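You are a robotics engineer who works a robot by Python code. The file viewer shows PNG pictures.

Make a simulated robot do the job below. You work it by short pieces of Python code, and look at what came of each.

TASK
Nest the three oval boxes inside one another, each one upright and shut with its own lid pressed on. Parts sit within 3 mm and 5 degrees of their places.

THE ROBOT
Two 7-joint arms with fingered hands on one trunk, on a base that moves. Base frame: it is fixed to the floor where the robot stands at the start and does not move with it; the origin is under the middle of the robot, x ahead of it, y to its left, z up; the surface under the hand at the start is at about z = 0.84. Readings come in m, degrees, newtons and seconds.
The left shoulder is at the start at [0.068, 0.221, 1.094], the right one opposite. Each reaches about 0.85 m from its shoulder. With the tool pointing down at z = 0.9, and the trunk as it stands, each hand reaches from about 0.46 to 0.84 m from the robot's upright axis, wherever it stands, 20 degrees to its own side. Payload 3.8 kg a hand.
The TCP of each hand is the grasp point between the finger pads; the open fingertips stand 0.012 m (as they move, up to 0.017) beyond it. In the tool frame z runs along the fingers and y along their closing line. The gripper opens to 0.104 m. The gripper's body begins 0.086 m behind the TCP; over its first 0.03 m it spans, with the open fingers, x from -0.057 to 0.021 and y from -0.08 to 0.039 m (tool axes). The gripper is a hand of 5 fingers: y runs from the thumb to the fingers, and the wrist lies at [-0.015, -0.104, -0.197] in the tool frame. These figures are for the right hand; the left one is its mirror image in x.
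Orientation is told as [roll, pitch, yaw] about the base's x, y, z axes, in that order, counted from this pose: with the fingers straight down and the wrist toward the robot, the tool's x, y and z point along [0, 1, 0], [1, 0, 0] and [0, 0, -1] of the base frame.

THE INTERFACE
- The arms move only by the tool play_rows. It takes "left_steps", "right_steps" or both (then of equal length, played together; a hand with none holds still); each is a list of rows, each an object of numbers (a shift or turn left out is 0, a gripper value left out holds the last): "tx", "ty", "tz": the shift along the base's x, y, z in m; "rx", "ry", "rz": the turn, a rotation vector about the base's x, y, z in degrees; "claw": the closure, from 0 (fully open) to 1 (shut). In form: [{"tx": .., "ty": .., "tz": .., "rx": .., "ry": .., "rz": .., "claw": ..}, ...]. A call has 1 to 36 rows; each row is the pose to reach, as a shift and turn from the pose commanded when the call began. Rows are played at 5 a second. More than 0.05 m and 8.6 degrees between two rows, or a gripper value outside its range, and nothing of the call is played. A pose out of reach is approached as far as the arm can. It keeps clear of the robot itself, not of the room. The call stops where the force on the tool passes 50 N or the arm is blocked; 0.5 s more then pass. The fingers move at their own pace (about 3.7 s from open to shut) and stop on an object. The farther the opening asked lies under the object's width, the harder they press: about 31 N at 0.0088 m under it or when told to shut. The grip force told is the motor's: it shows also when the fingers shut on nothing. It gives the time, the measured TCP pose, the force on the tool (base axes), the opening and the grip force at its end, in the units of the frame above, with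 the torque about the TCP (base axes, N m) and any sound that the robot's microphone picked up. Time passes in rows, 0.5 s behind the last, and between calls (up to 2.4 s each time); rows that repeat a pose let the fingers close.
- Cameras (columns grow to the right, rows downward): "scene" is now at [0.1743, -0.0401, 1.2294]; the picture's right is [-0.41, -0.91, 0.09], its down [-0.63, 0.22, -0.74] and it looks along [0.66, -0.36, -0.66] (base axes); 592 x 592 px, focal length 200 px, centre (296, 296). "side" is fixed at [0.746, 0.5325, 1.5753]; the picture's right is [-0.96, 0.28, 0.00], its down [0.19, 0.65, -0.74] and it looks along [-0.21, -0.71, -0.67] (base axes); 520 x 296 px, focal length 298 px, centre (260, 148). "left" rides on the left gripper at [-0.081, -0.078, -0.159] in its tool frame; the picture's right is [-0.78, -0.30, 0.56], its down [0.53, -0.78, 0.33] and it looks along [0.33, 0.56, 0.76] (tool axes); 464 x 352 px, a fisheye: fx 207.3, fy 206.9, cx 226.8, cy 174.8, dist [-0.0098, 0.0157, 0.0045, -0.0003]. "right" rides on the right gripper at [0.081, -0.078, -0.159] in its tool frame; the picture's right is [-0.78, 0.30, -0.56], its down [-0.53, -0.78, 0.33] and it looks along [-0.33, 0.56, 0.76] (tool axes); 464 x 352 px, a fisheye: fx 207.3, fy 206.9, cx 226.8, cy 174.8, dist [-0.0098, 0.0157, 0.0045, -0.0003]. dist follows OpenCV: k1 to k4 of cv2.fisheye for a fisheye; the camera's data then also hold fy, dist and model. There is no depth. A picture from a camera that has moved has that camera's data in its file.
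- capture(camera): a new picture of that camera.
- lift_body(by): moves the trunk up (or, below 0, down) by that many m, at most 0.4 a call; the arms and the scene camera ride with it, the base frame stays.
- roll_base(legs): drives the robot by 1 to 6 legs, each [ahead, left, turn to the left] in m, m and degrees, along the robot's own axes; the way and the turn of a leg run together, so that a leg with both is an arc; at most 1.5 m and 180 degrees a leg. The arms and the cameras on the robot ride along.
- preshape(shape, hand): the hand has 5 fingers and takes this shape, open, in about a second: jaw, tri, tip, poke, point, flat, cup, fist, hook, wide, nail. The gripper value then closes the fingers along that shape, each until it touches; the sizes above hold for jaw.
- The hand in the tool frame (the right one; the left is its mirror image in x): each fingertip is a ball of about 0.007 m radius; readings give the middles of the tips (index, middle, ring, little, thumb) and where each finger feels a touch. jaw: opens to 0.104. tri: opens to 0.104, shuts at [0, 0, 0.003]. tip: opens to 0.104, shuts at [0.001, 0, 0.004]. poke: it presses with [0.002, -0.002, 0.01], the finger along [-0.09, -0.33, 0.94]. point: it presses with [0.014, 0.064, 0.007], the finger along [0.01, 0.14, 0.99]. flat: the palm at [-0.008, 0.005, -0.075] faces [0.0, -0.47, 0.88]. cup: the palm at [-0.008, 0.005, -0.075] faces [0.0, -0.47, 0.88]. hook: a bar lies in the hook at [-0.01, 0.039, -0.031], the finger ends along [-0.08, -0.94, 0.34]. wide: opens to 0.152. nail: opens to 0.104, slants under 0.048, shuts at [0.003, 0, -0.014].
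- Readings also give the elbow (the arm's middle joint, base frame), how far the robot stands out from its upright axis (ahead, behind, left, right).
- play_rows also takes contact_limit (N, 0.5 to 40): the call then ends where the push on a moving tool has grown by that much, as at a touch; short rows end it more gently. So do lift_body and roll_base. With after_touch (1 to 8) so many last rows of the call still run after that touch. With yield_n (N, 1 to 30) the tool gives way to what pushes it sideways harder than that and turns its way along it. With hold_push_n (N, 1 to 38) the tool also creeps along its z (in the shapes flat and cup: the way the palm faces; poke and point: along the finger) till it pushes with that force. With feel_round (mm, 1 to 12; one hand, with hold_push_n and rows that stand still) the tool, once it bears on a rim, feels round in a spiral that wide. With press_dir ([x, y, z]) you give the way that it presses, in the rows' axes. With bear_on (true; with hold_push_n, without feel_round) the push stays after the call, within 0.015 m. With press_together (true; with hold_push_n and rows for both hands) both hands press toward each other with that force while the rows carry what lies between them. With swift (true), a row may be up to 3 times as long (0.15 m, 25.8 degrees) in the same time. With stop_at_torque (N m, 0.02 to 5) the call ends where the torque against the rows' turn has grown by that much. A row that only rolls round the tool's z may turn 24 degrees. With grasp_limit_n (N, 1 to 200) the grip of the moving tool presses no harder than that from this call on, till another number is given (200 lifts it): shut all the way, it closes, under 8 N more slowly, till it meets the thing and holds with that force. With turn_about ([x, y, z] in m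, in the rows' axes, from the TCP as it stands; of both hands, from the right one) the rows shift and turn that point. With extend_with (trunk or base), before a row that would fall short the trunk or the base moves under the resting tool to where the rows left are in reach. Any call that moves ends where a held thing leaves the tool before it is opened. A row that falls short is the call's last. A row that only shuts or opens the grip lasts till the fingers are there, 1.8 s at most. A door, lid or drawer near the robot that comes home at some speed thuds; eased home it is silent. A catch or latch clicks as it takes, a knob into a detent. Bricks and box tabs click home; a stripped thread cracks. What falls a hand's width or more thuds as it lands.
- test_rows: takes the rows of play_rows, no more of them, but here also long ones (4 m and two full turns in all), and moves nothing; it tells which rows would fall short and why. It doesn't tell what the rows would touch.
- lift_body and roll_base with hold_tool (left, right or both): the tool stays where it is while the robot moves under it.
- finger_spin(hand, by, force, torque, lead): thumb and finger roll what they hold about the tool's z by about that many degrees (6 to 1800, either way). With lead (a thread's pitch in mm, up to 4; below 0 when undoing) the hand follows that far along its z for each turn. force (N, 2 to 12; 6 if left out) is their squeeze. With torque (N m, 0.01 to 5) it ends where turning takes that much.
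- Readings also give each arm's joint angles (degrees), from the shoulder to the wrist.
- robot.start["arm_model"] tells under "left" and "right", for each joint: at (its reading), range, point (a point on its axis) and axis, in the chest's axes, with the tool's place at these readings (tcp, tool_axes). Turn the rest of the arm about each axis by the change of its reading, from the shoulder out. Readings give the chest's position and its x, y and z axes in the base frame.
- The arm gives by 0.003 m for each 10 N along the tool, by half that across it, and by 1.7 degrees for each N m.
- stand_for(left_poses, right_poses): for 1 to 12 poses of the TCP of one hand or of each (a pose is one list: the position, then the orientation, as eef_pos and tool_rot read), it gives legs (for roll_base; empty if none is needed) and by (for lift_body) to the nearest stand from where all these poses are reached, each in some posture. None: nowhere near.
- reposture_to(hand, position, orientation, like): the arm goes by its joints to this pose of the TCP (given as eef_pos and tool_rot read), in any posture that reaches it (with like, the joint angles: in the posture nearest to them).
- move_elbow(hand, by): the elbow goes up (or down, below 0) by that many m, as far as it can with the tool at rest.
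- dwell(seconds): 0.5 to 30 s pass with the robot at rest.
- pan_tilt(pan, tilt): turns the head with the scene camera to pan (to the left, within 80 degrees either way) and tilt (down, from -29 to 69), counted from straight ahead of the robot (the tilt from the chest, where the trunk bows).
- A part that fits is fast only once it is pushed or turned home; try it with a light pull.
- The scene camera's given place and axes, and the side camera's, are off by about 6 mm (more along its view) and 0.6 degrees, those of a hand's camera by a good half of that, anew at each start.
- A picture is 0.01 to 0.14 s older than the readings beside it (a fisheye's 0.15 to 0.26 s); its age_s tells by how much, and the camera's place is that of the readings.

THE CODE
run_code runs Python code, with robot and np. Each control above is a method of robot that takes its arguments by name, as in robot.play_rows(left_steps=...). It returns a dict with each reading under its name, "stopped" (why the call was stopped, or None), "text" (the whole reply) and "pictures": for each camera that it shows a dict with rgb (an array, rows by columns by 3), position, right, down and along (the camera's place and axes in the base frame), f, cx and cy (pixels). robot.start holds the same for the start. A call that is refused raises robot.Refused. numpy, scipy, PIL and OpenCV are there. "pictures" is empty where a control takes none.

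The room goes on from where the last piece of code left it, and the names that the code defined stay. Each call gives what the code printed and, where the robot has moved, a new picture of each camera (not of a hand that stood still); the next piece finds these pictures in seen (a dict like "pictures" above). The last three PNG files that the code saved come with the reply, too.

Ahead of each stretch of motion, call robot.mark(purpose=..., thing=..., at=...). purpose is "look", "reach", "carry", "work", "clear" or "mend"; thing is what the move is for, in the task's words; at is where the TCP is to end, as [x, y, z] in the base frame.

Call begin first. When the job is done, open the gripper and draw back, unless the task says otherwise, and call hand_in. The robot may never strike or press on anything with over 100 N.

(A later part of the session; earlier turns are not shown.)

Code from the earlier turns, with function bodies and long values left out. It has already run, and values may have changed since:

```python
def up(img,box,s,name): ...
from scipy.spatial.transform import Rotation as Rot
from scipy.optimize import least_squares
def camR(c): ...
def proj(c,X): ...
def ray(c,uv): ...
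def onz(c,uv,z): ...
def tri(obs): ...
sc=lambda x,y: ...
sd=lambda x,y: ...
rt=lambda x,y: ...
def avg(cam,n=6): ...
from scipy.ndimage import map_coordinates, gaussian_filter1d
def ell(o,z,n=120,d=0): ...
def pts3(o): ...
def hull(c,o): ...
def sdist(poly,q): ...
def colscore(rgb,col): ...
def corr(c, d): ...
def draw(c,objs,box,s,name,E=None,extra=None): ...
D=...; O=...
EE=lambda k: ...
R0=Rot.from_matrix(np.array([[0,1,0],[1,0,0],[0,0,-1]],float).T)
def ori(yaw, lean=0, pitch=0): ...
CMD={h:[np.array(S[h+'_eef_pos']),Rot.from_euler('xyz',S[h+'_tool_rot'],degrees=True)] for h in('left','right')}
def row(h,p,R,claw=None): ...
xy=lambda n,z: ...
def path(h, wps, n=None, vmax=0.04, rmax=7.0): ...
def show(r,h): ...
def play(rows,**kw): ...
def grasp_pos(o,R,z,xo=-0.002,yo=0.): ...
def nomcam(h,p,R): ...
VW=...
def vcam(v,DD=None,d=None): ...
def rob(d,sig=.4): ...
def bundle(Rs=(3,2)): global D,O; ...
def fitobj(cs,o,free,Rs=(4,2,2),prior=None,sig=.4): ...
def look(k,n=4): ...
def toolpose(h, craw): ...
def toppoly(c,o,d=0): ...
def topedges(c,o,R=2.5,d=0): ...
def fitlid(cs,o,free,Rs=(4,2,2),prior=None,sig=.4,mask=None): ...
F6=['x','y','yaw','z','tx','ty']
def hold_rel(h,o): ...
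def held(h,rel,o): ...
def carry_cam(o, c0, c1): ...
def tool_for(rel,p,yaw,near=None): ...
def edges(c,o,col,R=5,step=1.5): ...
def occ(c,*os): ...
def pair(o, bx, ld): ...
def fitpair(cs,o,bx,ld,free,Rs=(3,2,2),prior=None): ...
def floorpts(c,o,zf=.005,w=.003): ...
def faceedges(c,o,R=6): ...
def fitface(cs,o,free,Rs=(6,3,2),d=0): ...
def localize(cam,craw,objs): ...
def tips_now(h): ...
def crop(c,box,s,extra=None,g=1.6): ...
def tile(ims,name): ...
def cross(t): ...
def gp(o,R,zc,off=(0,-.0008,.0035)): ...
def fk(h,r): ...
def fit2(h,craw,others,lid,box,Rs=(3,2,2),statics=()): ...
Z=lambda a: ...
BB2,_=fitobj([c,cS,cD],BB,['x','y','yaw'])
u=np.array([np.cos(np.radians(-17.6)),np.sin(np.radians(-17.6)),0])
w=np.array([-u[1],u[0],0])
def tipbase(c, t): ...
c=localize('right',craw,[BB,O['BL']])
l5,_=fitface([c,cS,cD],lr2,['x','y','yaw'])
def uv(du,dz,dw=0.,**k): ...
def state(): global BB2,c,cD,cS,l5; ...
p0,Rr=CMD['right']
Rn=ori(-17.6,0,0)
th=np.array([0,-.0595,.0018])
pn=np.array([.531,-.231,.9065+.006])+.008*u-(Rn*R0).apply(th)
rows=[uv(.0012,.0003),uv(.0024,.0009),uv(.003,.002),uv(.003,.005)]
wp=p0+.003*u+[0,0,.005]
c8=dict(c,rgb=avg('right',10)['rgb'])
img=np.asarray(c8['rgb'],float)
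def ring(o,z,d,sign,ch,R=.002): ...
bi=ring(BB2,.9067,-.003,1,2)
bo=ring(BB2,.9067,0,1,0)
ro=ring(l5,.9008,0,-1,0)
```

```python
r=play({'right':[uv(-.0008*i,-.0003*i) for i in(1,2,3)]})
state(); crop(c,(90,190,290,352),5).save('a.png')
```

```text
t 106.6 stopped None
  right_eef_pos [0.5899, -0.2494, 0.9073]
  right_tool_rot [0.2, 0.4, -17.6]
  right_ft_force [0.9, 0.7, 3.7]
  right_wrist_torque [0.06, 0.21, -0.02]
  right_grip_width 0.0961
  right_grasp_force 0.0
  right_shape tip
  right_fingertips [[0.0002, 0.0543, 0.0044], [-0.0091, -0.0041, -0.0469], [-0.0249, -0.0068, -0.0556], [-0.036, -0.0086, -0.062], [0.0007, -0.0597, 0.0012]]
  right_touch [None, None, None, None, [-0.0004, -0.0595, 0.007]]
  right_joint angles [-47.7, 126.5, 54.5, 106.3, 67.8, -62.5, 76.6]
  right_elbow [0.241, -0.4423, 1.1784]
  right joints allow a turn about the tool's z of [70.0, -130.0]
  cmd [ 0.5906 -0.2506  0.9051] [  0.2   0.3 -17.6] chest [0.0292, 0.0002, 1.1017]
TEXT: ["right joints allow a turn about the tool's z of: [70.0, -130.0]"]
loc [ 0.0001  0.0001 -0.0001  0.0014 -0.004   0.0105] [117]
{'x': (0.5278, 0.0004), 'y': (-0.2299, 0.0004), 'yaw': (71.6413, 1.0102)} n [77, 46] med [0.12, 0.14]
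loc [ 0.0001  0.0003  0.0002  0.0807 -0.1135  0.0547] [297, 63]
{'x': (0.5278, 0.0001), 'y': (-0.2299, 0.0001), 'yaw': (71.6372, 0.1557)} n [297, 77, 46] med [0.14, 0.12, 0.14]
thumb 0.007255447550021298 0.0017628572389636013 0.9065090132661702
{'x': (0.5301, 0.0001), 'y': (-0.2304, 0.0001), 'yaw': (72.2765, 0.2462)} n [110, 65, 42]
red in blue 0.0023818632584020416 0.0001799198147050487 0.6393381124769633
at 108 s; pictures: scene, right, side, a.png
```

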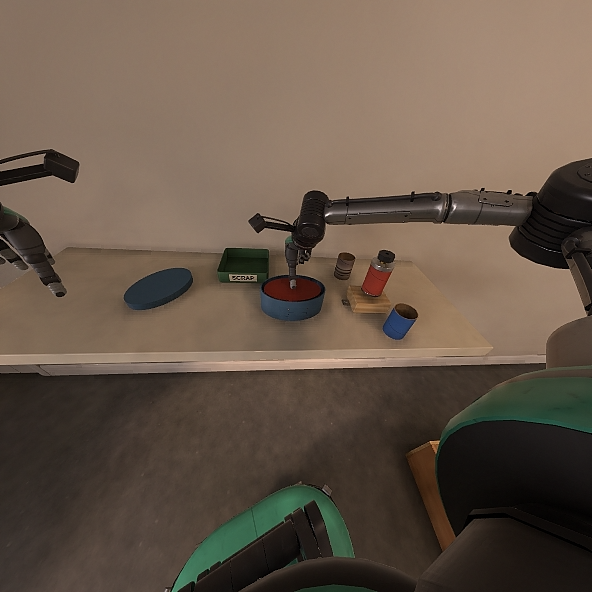

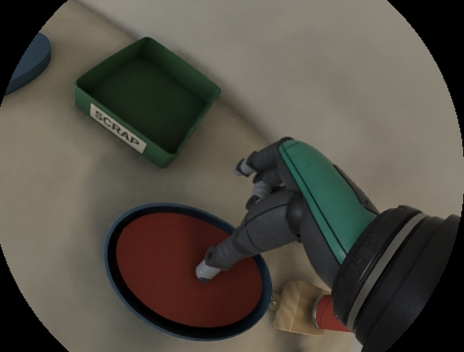

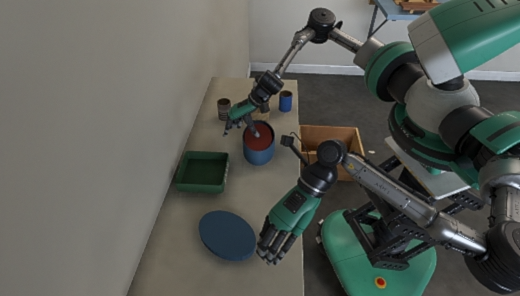

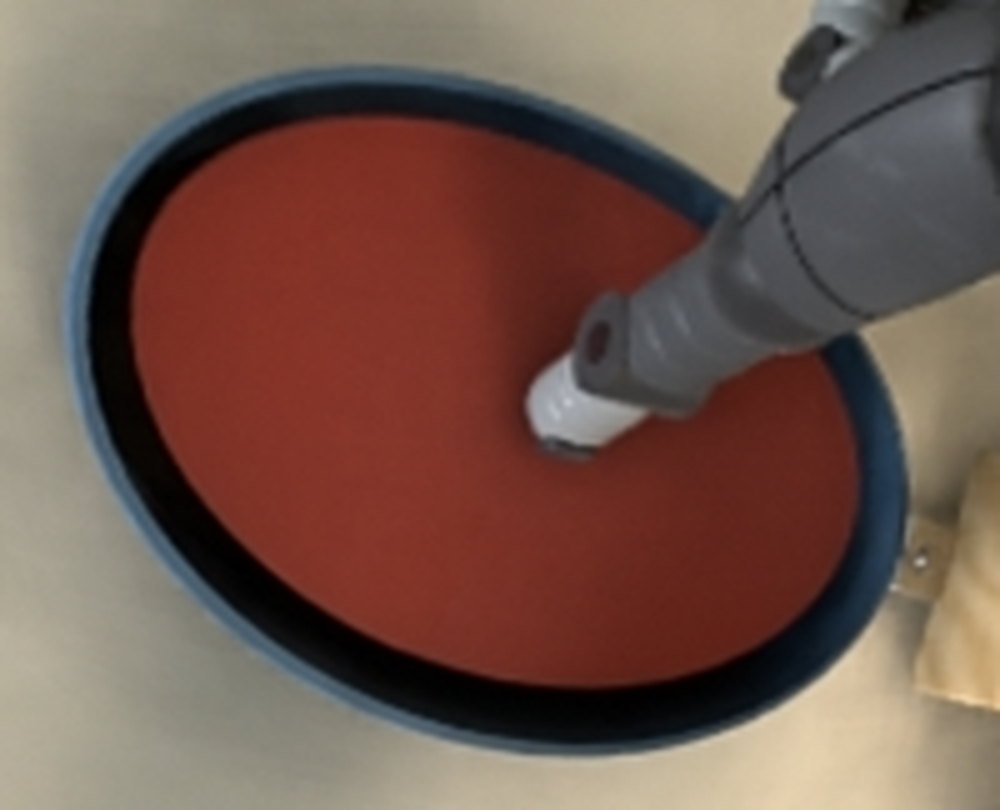

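```python
BL=O['BL']; Rb=ori(BL['yaw']+90)
gb=gp(BL,Rb,.852,(0.003,0,0))
robot.mark(purpose='reach',thing='lid of the large blue box',at=[float(x) for x in gb])
r=robot.preshape(shape='wide',hand='left')
p0,Rr=CMD['right']
rr=path('right',[(p0+[0,0,.035],Rr),([.56,-.265,1.0],ori(-17)),([.44,-.35,1.08],ori(-14)),([.33,-.52,1.09],ori(-10))])
CMD['left'][0]=np.array([.6003,.2103,.9899])
ll=path('left',[(gb+[-.02,.022,.075],ori(35),.04),(gb+[0,0,.035],Rb,.08)],n=len(rr))
t=robot.test_rows(right_steps=rr,left_steps=ll)['text']; print(len(rr),t)
if t.startswith('every row'):
    r=play({'right':rr,'left':ll})
    c,craw=look('left'); cS=localize('scene',avg('scene'),[BB2]); cD,_=look('side')
    o,Es=fitlid([c],BL,['x','y','yaw']); print(craw['position'],nomcam('left',*CMD['left']))
    X=np.array(r['left_eef_pos'])+(Rb*R0).apply(r['left_fingertips'])
    draw(c,[o],(150,120,340,310),5,'a.png',Es[0],X); tile([crop(cS,(110,210,220,320),7,X),crop(cD,(170,170,290,290),7,X)],'b.png')
```

```text
15 every row is in reach
left fingertips at the last pose, as now bent (base frame): [[0.78, 0.131, 0.902], [0.769, 0.143, 0.9], [0.76, 0.158, 0.904], [0.744, 0.167, 0.922], [0.646, 0.035, 0.902]]
right fingertips at the last pose, as now bent (base frame): [[0.383, -0.529, 1.087], [0.324, -0.527, 1.138], [0.319, -0.543, 1.146], [0.316, -0.553, 1.153], [0.268, -0.508, 1.091]]
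t 112.4 stopped None
  right_eef_pos [0.3304, -0.5186, 1.091]
  right_tool_rot [-0.4, -0.3, -10.0]
  right_ft_force [-0.6, -0.2, -0.6]
  right_wrist_torque [-0.02, -0.03, 0.01]
  right_grip_width 0.0943
  right_grasp_force 0.2
  right_shape tip
  right_fingertips [[0.0002, 0.0543, 0.0044], [-0.0091, -0.0041, -0.0469], [-0.0249, -0.0068, -0.0556], [-0.036, -0.0086, -0.062], [0.0005, -0.0604, 0.0009]]
  right_joint angles [-11.3, 67.6, 78.4, 115.0, 80.0, -109.9, 8.8]
  right_elbow [0.0391, -0.5014, 1.0146]
  right joints allow a turn about the tool's z of [50.0, -70.0]
  cmd [ 0.33 -0.52  1.09] [  0.   0. -10.] chest [0.0293, 0.0001, 1.1018]
t 112.4 stopped None
  left_eef_pos [0.7128, 0.0848, 0.8869]
  left_tool_rot [-0.1, 0.0, 37.4]
  left_ft_force [-0.4, -0.4, -0.7]
  left_wrist_torque [-0.01, 0.02, 0.02]
  left_grip_width 0.1408
  left_grasp_force 0.1
  left_shape wide
  left_fingertips [[-0.0058, 0.0764, -0.0099], [0.0104, 0.0769, -0.0075], [0.0267, 0.0782, -0.0115], [0.0442, 0.0716, -0.0316], [-0.0003, -0.0778, -0.0088]]
  left_joint angles [97.9, 8.8, -84.7, 52.2, 47.6, -85.5, 81.6]
  left_elbow [0.3595, 0.239, 1.0805]
  left joints allow a turn about the tool's z of [100.0, -20.0]
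  cmd [0.7107 0.0859 0.887 ] [ 0.      0.     37.3787] chest [0.0293, 0.0001, 1.1018]
TEXT: ["left joints allow a turn about the tool's z of: [100.0, -20.0]", "right joints allow a turn about the tool's z of: [50.0, -70.0]"]
loc [-0.      0.     -0.0001 -0.0088 -0.0037  0.0018] [70]
{'x': (0.7078, 0.0002), 'y': (0.0881, 0.0001), 'yaw': (-51.3792, 0.3428)} n [188] [16] med [0.21]
[ 0.6978 -0.0259  1.0455] [ 0.6979 -0.0259  1.046 ]
at 113 s; pictures: scene, right, left, side, a.png, b.png
```

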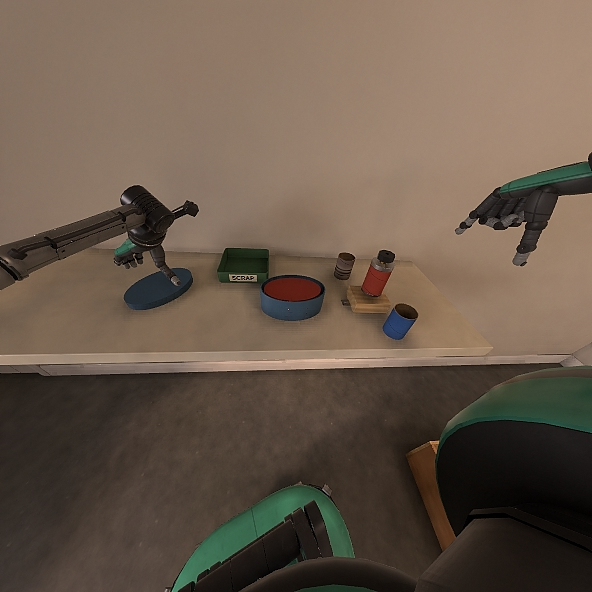

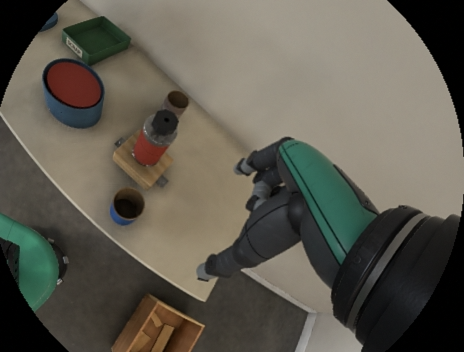

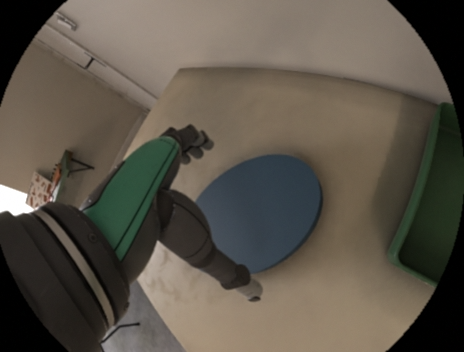

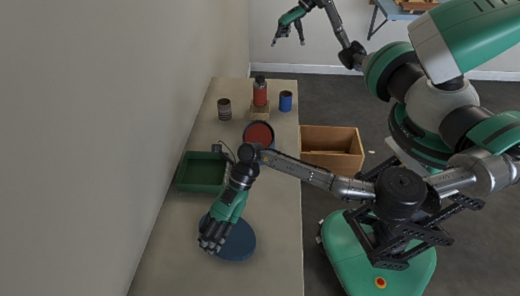

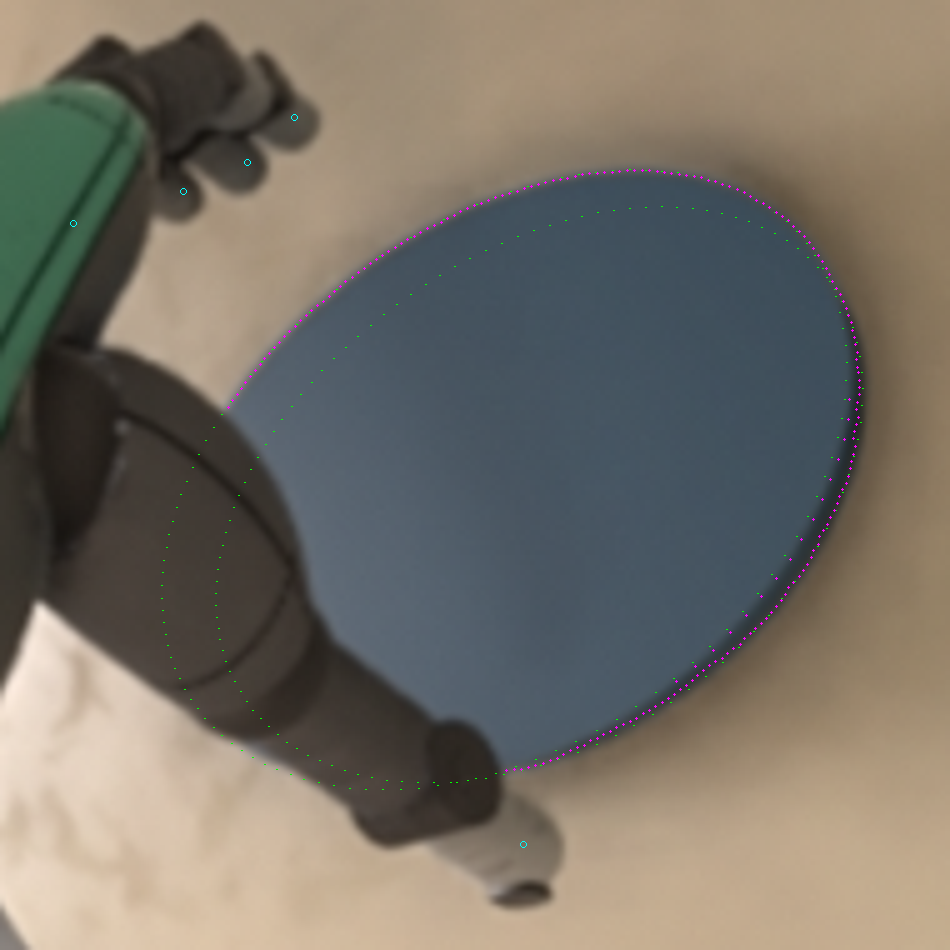

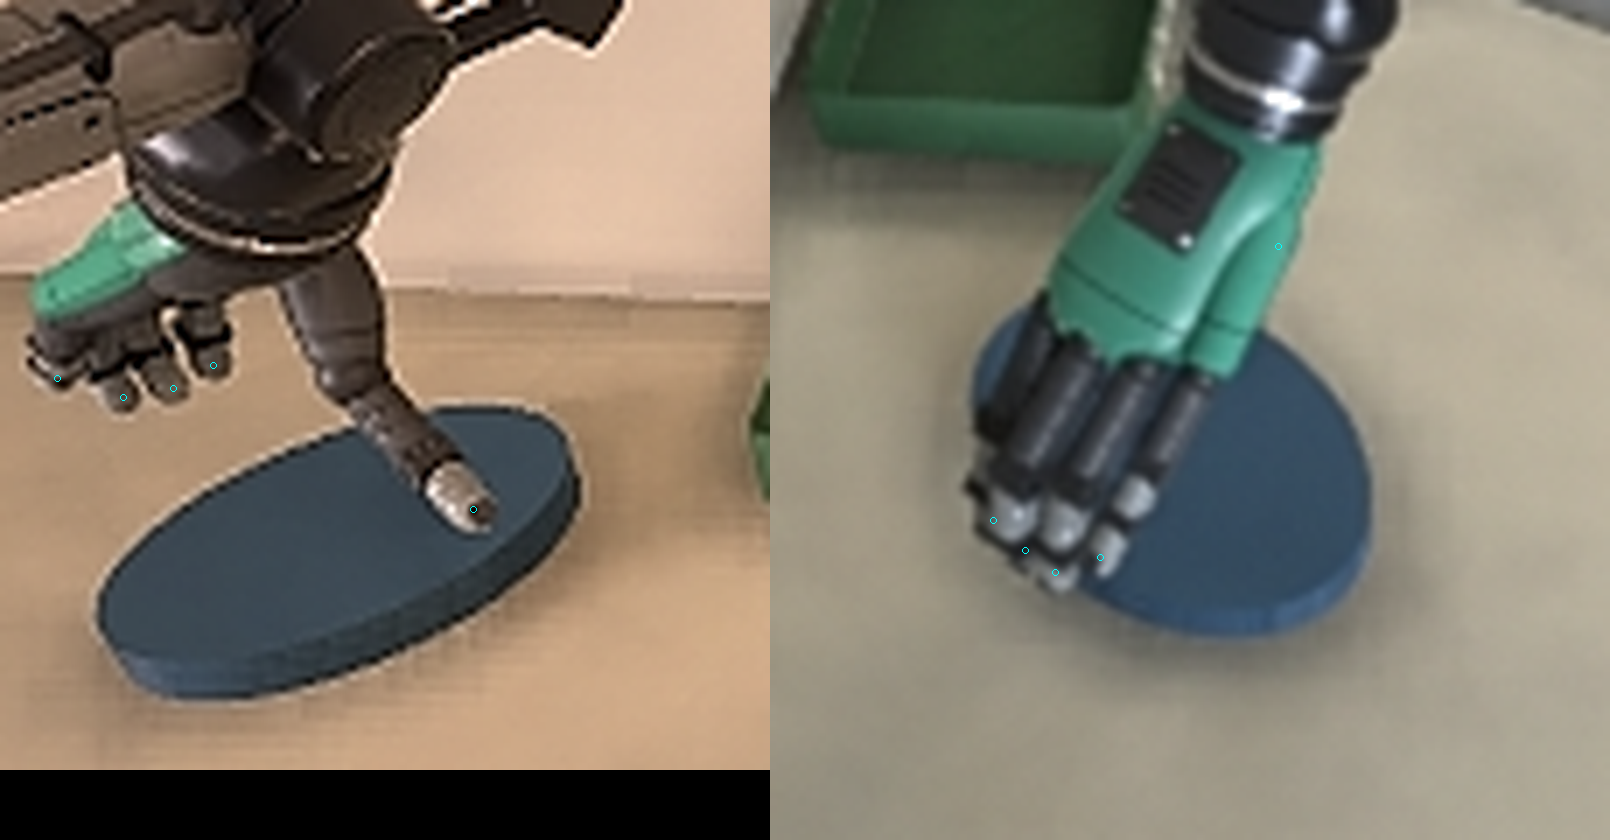

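```python
X_={k:O.pop(k) for k in('RLm','RBm')}; Dold={k:v.copy() for k,v in D.items()}; Oold={k:dict(v) for k,v in O.items()}
VW.append(dict(cam='left',c=craw,objs=['BL'],d=np.zeros(6))); bundle(); BL=O['BL']
CMD['left'][0]=CMD['left'][0]+[.001,-.0005,0]
Rb=ori(BL['yaw']+90); gb=gp(BL,Rb,.8515,(0.003,0,0))
ll=path('left',[(gb,Rb,.1)],vmax=.014); ll+=[dict(ll[-1],claw=.31)]
r=play({'left':ll},grasp_limit_n=16)
c,craw=look('left'); c=corr(craw,D['left']+VW[-1]['d']*.5); cS,_=look('scene'); cD,_=look('side')
o,Es=fitlid([c],BL,['x','y','yaw']); o2,Es=fitlid([c,cS,cD],BL,F6); fitlid([cS,cD],BL,['x','y','yaw'])
draw(c,[o],(150,110,350,310),5,'a.png',Es[0]); tile([crop(cS,(110,210,220,320),7),crop(cD,(170,170,290,290),7)],'b.png')
```

```text
cost 85.59648436678107 2447
BB {'x': 0.5307, 'y': -0.2311, 'yaw': 72.2773, 'a': 0.0844, 'b': 0.0563, 'h': 0.0659, 'z': 0.8406}
YB {'x': 0.6834, 'y': -0.3377, 'yaw': 36.7074, 'a': 0.0558, 'b': 0.0286, 'h': 0.0377, 'z': 0.8406}
RB {'x': 0.3539, 'y': -0.5972, 'yaw': 1.5206, 'a': 0.0708, 'b': 0.0432, 'h': 0.0507, 'z': 0.8406}
BL {'x': 0.7089, 'y': 0.0884, 'yaw': -52.358, 'a': 0.0881, 'b': 0.0598, 'h': 0.0204, 'z': 0.8406}
YL {'x': 0.5682, 'y': -0.0518, 'yaw': -41.453, 'a': 0.0596, 'b': 0.033, 'h': 0.0207, 'z': 0.8406}
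RL {'x': 0.5663, 'y': -0.5911, 'yaw': 41.7742, 'a': 0.0746, 'b': 0.0475, 'h': 0.0185, 'z': 0.8406}
{'scene': array([ 0.0048,  0.0007, -0.002 ,  0.2224,  0.2829,  0.0153]), 'side': array([ 0.001 ,  0.0035, -0.0038, -0.1121,  0.1423, -0.181 ]), 'left': array([ 0.0004,  0.0003, -0.0026, -0.5041, -0.0534, -0.083 ]), 'right': array([-0.0017,  0.0011, -0.0023,  0.1015,  0.1446,  0.0799])}
[array([-0.0002,  0.0003,  0.0002, -0.129 , -0.0585, -0.0118]), array([ 0.    ,  0.0002, -0.0001, -0.0844,  0.0169, -0.0691]), array([ 0.0008,  0.0003, -0.0002,  0.0039,  0.0911, -0.0064]), array([ 0.0004, -0.0001, -0.    , -0.0115,  0.0708, -0.0195]), array([-0.0009, -0.0004,  0.0002,  0.079 , -0.0648,  0.0925]), array([ 0.0002, -0.0001,  0.    ,  0.0278,  0.0383,  0.0046]), array([-0.    ,  0.    , -0.0002,  0.0061, -0.0207, -0.0147]), array([-0.0002,  0.0001,  0.0001, -0.0115, -0.031 ,  0.0096]), array([-0.0001, -0.0001, -0.0003,  0.0364, -0.0233,  0.0141])]
t 115.8 stopped None
  left_eef_pos [0.7097, 0.0848, 0.8526]
  left_tool_rot [-0.1, 0.2, 37.4]
  left_ft_force [-1.4, -0.4, 3.6]
  left_wrist_torque [-0.07, -0.04, -0.05]
  left_grip_width 0.1139
  left_grasp_force 16.3
  left_shape wide
  left_fingertips [[-0.0056, 0.066, -0.0007], [0.0107, 0.0641, 0.0009], [0.0278, 0.0622, -0.001], [0.0425, 0.0557, -0.0189], [-0.001, -0.0658, -0.0016]]
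  left_touch [[-0.0058, 0.0596, -0.008], [0.0114, 0.0588, 0.0012], [0.0262, 0.0568, -0.0028], None, [-0.0014, -0.0609, -0.0072]]
  left_joint angles [94.6, 9.0, -85.2, 52.4, 45.8, -83.2, 83.2]
  left_elbow [0.3597, 0.2365, 1.0612]
  left joints allow a turn about the tool's z of [100.0, -20.0]
  cmd [0.7108 0.086  0.8515] [ 0.     0.    37.642] chest [0.0285, -0.0, 1.1034]
TEXT: ["left joints allow a turn about the tool's z of: [100.0, -20.0]"]
{'x': (0.7067, 0.0001), 'y': (0.0855, 0.0001), 'yaw': (-50.6478, 0.2255)} n [164] [17] med [0.16]
{'x': (0.7068, 0.0001), 'y': (0.0857, 0.0001), 'yaw': (-51.4603, 0.3096), 'z': (0.8415, 0.0003), 'tx': (1.0546, 0.3594), 'ty': (-0.5107, 0.2277)} n [165, 76, 67] [16, 21, 13] med [0.09, 0.29, 0.6]
{'x': (0.7084, 0.0003), 'y': (0.0874, 0.0003), 'yaw': (-52.3057, 0.5408)} n [88, 75] [30, 16] med [0.11, 0.12]
at 116 s; pictures: scene, left, side, a.png, b.png
```

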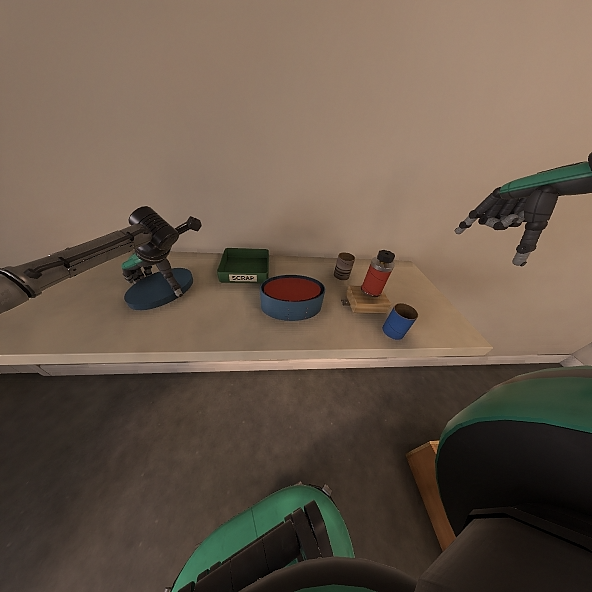

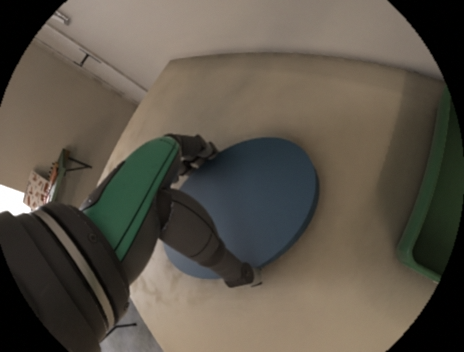

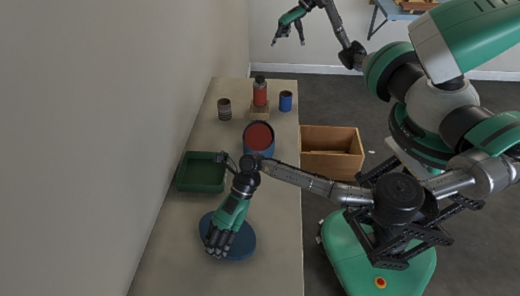

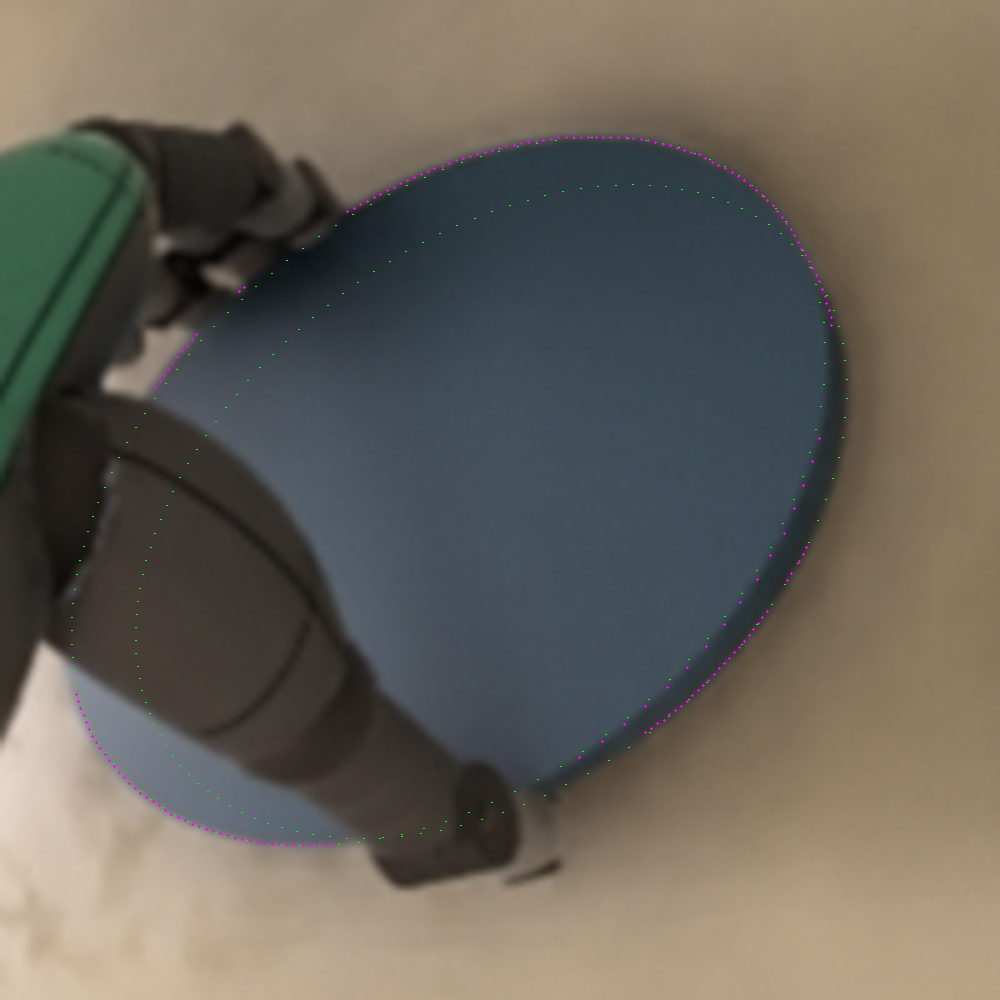

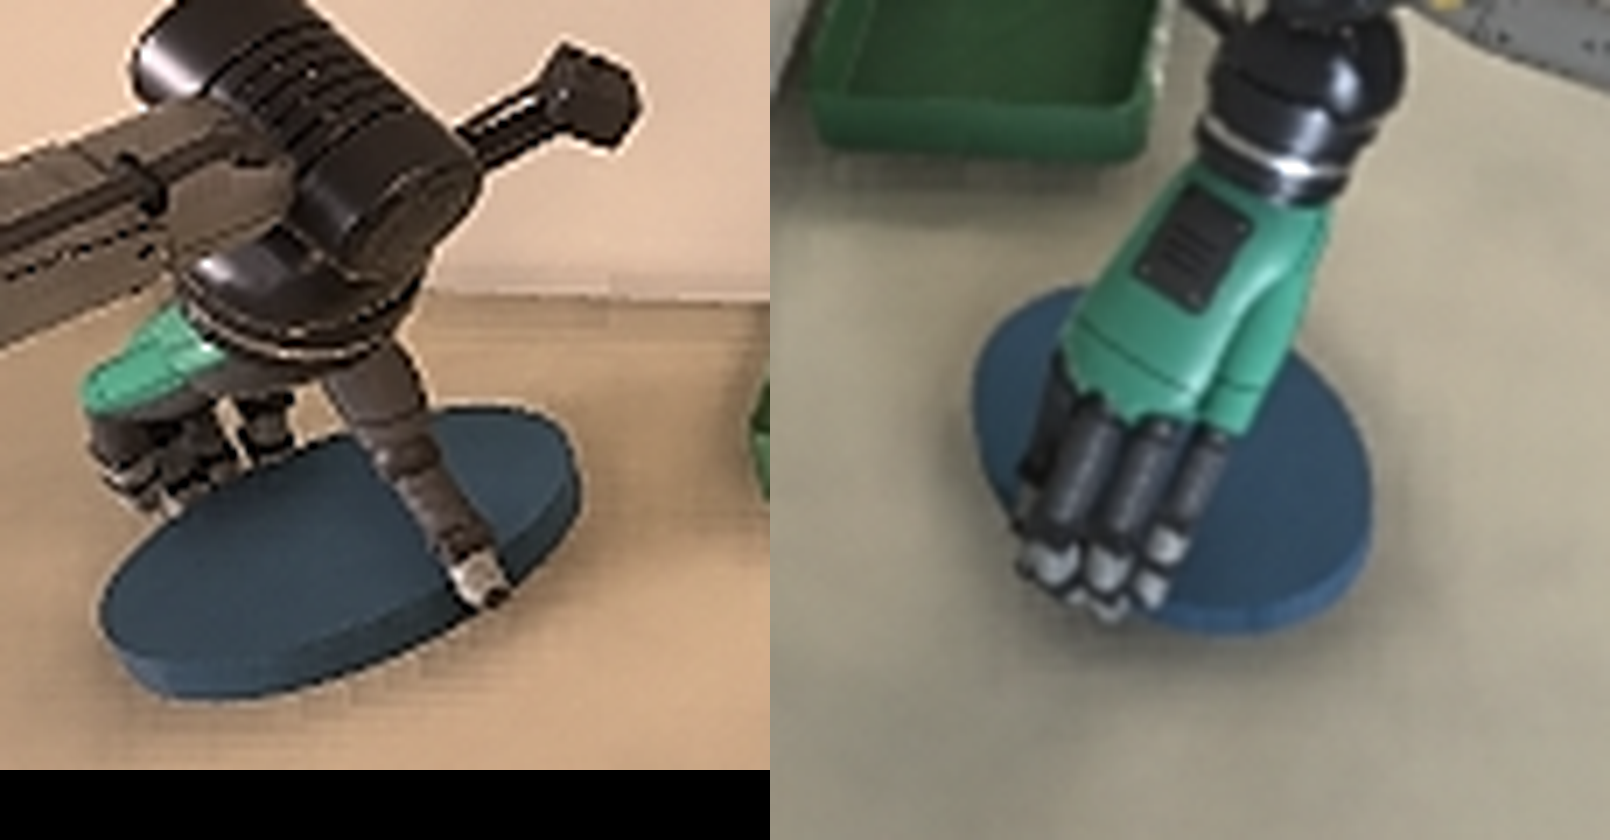

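```python
oBL=o; cBL=c; CMD['left'][0]=np.array([.7103,.0853,.8520]); rel=hold_rel('left',dict(o,x=.7079,y=.0869,yaw=-51.8))
robot.mark(purpose='carry',thing='lid of the large blue box',at=[float(BB2['x']),float(BB2['y']),.903])
p0,Rr=CMD['left']
r=play({'left':path('left',[(p0+[0,0,.022],Rr)],vmax=.008)})
c,craw=look('left'); cS=localize('scene',avg('scene'),[BB2]); cD,_=look('side')
oh=carry_cam(oBL,cBL,c); print({k:round(float(v),4) for k,v in oh.items() if k!='col'})
o1,Es=fitlid([c],oh,F6); o2,_=fitlid([cS,cD],oh,F6)
draw(c,[oh],(150,110,350,310),4,'a.png'); draw(cS,[oh],(110,220,220,320),8,'b.png')
```

```text
t 117.0 stopped None
  left_eef_pos [0.7101, 0.0868, 0.8741]
  left_tool_rot [-0.2, 0.0, 37.4]
  left_ft_force [0.4, 0.7, -0.4]
  left_wrist_torque [0.01, -0.01, -0.01]
  left_grip_width 0.111
  left_grasp_force 16.0
  left_shape wide
  left_fingertips [[-0.0062, 0.0645, -0.0005], [0.0114, 0.0631, 0.0018], [0.0278, 0.0622, -0.001], [0.0431, 0.0548, -0.0188], [-0.0004, -0.0675, -0.0019]]
  left_touch [[-0.0066, 0.0589, -0.0058], [0.0107, 0.0594, 0.0016], [0.0258, 0.0577, -0.0017], None, [-0.0002, -0.062, -0.0057]]
  left_joint angles [96.3, 9.2, -84.1, 52.9, 46.1, -85.1, 82.2]
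  left_elbow [0.3593, 0.2371, 1.0699]
  left joints allow a turn about the tool's z of [100.0, -20.0]
  cmd [0.7103 0.0853 0.874 ] [ 0.     0.    37.642] chest [0.029, 0.0014, 1.102]
TEXT: ["left joints allow a turn about the tool's z of: [100.0, -20.0]"]
loc [-0.     -0.     -0.      0.0064 -0.0135  0.0035] [67]
{'x': 0.7089, 'y': 0.0872, 'yaw': -50.643, 'a': 0.0881, 'b': 0.0598, 'h': 0.0204, 'z': 0.8608, 'tx': 0.2033, 'ty': -0.1185}
{'x': (0.7084, 0.0001), 'y': (0.0885, 0.0001), 'yaw': (-51.5829, 0.374), 'z': (0.8595, 0.0004), 'tx': (3.2517, 0.4461), 'ty': (0.5475, 0.3035)} n [216] [16] med [0.09]
{'x': (0.7085, 0.0004), 'y': (0.0888, 0.0003), 'yaw': (-52.8569, 0.574), 'z': (0.8605, 0.0003), 'tx': (2.005, 0.3415), 'ty': (1.3466, 0.3623)} n [94, 63] [26, 17] med [0.1, 0.09]
at 117 s; pictures: scene, left, side, a.png, b.png
```

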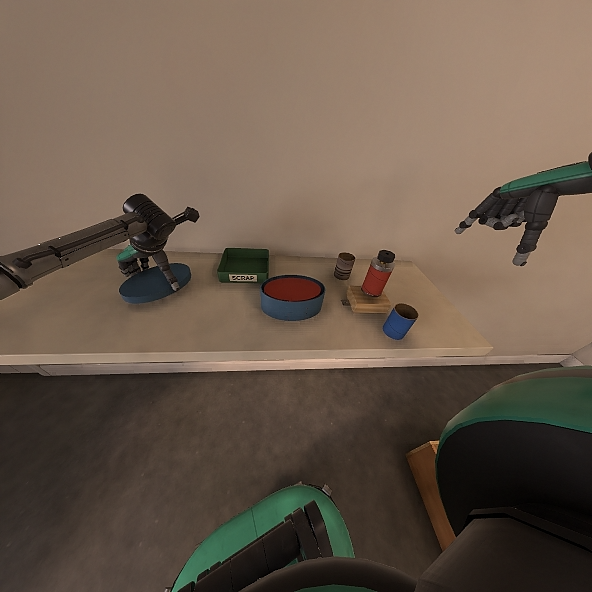

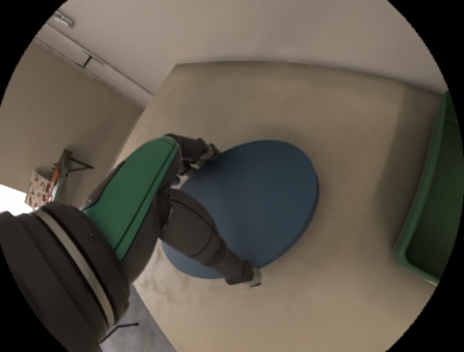

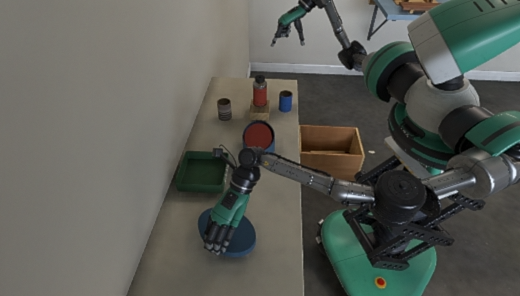

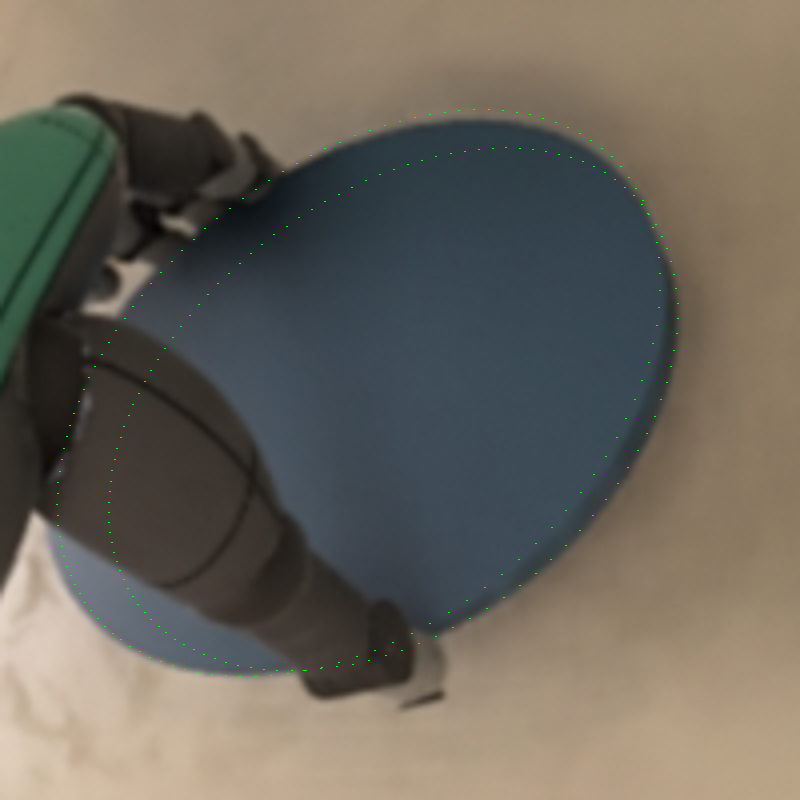

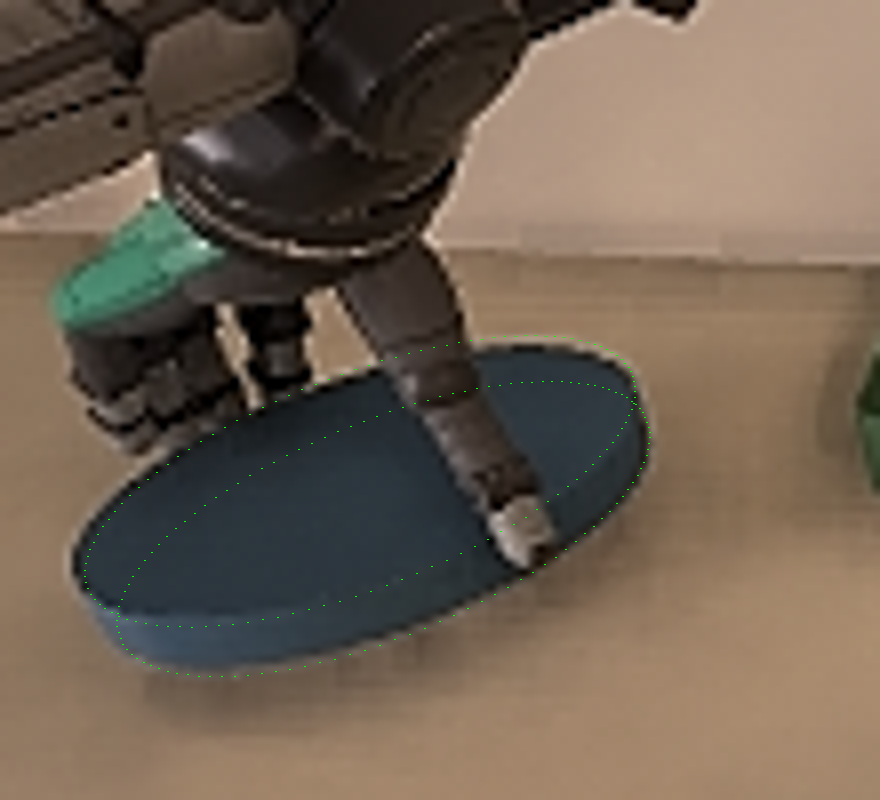

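```python
oBL=dict(o1,yaw=-52.1,tx=2.3,ty=1.2,z=.860); cBL=c; rel=hold_rel('left',oBL)
BBn=dict(O['BB'],x=.5277,y=-.2301,yaw=71.7)
p,R=tool_for(rel,[BBn['x'],BBn['y'],.9066+.016],BBn['yaw'],-18); print(p,R.as_euler('xyz',degrees=True))
p0,Rr=CMD['left']; Z=lambda a:Rot.from_euler('z',a,degrees=True)*R
ll=path('left',[(p0+[-.008,-.008,.05],Z(54)),([.63,-.05,.968],Z(30)),(p+[.008,.016,.03],Z(2)),(p,R)],vmax=.03,rmax=6)
t=robot.test_rows(left_steps=ll)['text']; print(len(ll),t)
if t.startswith('every row'):
    r=play({'left':ll})
    c,craw=look('left'); cS,_=look('scene',6); cD,_=look('side',6); cR_,cRraw=look('right',6)
    oh=carry_cam(oBL,cBL,c); print({k:round(float(v),4) for k,v in oh.items() if k!='col'})
    l,b,cs,Es=fit2('left',craw,[cS,cD,cR_],oh,BBn)
    draw(cs[0],[l,b],(150,110,350,310),5,'a.png',Es[0]); draw(cS,[l,b],(245,235,340,330),10,'b.png',Es[1]); draw(cR_,[l,b],(25,35,125,135),9,'c.png',Es[3])
```

```text
[ 0.5264 -0.2329  0.9368] [ -2.5542   0.4543 -18.5682]
19 every row is in reach
left fingertips at the last pose, as now bent (base frame): [[0.586, -0.258, 0.937], [0.59, -0.242, 0.934], [0.594, -0.225, 0.936], [0.593, -0.208, 0.952], [0.463, -0.21, 0.939]]
t 121.2 stopped None
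  left_eef_pos [0.5263, -0.2337, 0.9364]
  left_tool_rot [-2.5, 0.0, -18.5]
  left_ft_force [0.4, -1.1, -0.4]
  left_wrist_torque [0.01, 0.0, -0.02]
  left_grip_width 0.1129
  left_grasp_force 16.0
  left_shape wide
  left_fingertips [[-0.0062, 0.0645, -0.0005], [0.0114, 0.0631, 0.0018], [0.027, 0.0613, -0.0015], [0.0431, 0.0548, -0.0188], [-0.0004, -0.0675, -0.0019]]
  left_touch [[-0.0058, 0.0584, -0.0058], [0.0102, 0.0587, 0.0021], [0.0264, 0.0577, -0.0025], None, [0.0004, -0.0612, -0.0068]]
  left_joint angles [105.9, -10.2, -88.0, 69.7, 61.2, -73.7, 66.4]
  left_elbow [0.3482, 0.1393, 1.1164]
  left joints allow a turn about the tool's z of [90.0, -30.0]
  cmd [ 0.5264 -0.2329  0.9368] [ -2.5542   0.4543 -18.5682] chest [0.0289, 0.0013, 1.1019]
TEXT: ["left joints allow a turn about the tool's z of: [90.0, -30.0]"]
{'x': 0.5252, 'y': -0.2317, 'yaw': -108.1709, 'a': 0.0881, 'b': 0.0598, 'h': 0.0204, 'z': 0.9233, 'tx': -0.0517, 'ty': -0.525}
lid [   0.5262   -0.231  -107.8086    0.9239    0.1259   -0.9846] box [ 0.5282 -0.2301 71.9544] cam [-0.0009  0.      0.0006  0.0223 -0.1153  0.0247] n [220, 120, 64, 122]
box-lid [  0.0019   0.0008 179.763 ] sd [0.0003, 0.0003, 0.5119]
at 121 s; pictures: scene, left, side, a.png, b.png, c.png
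```

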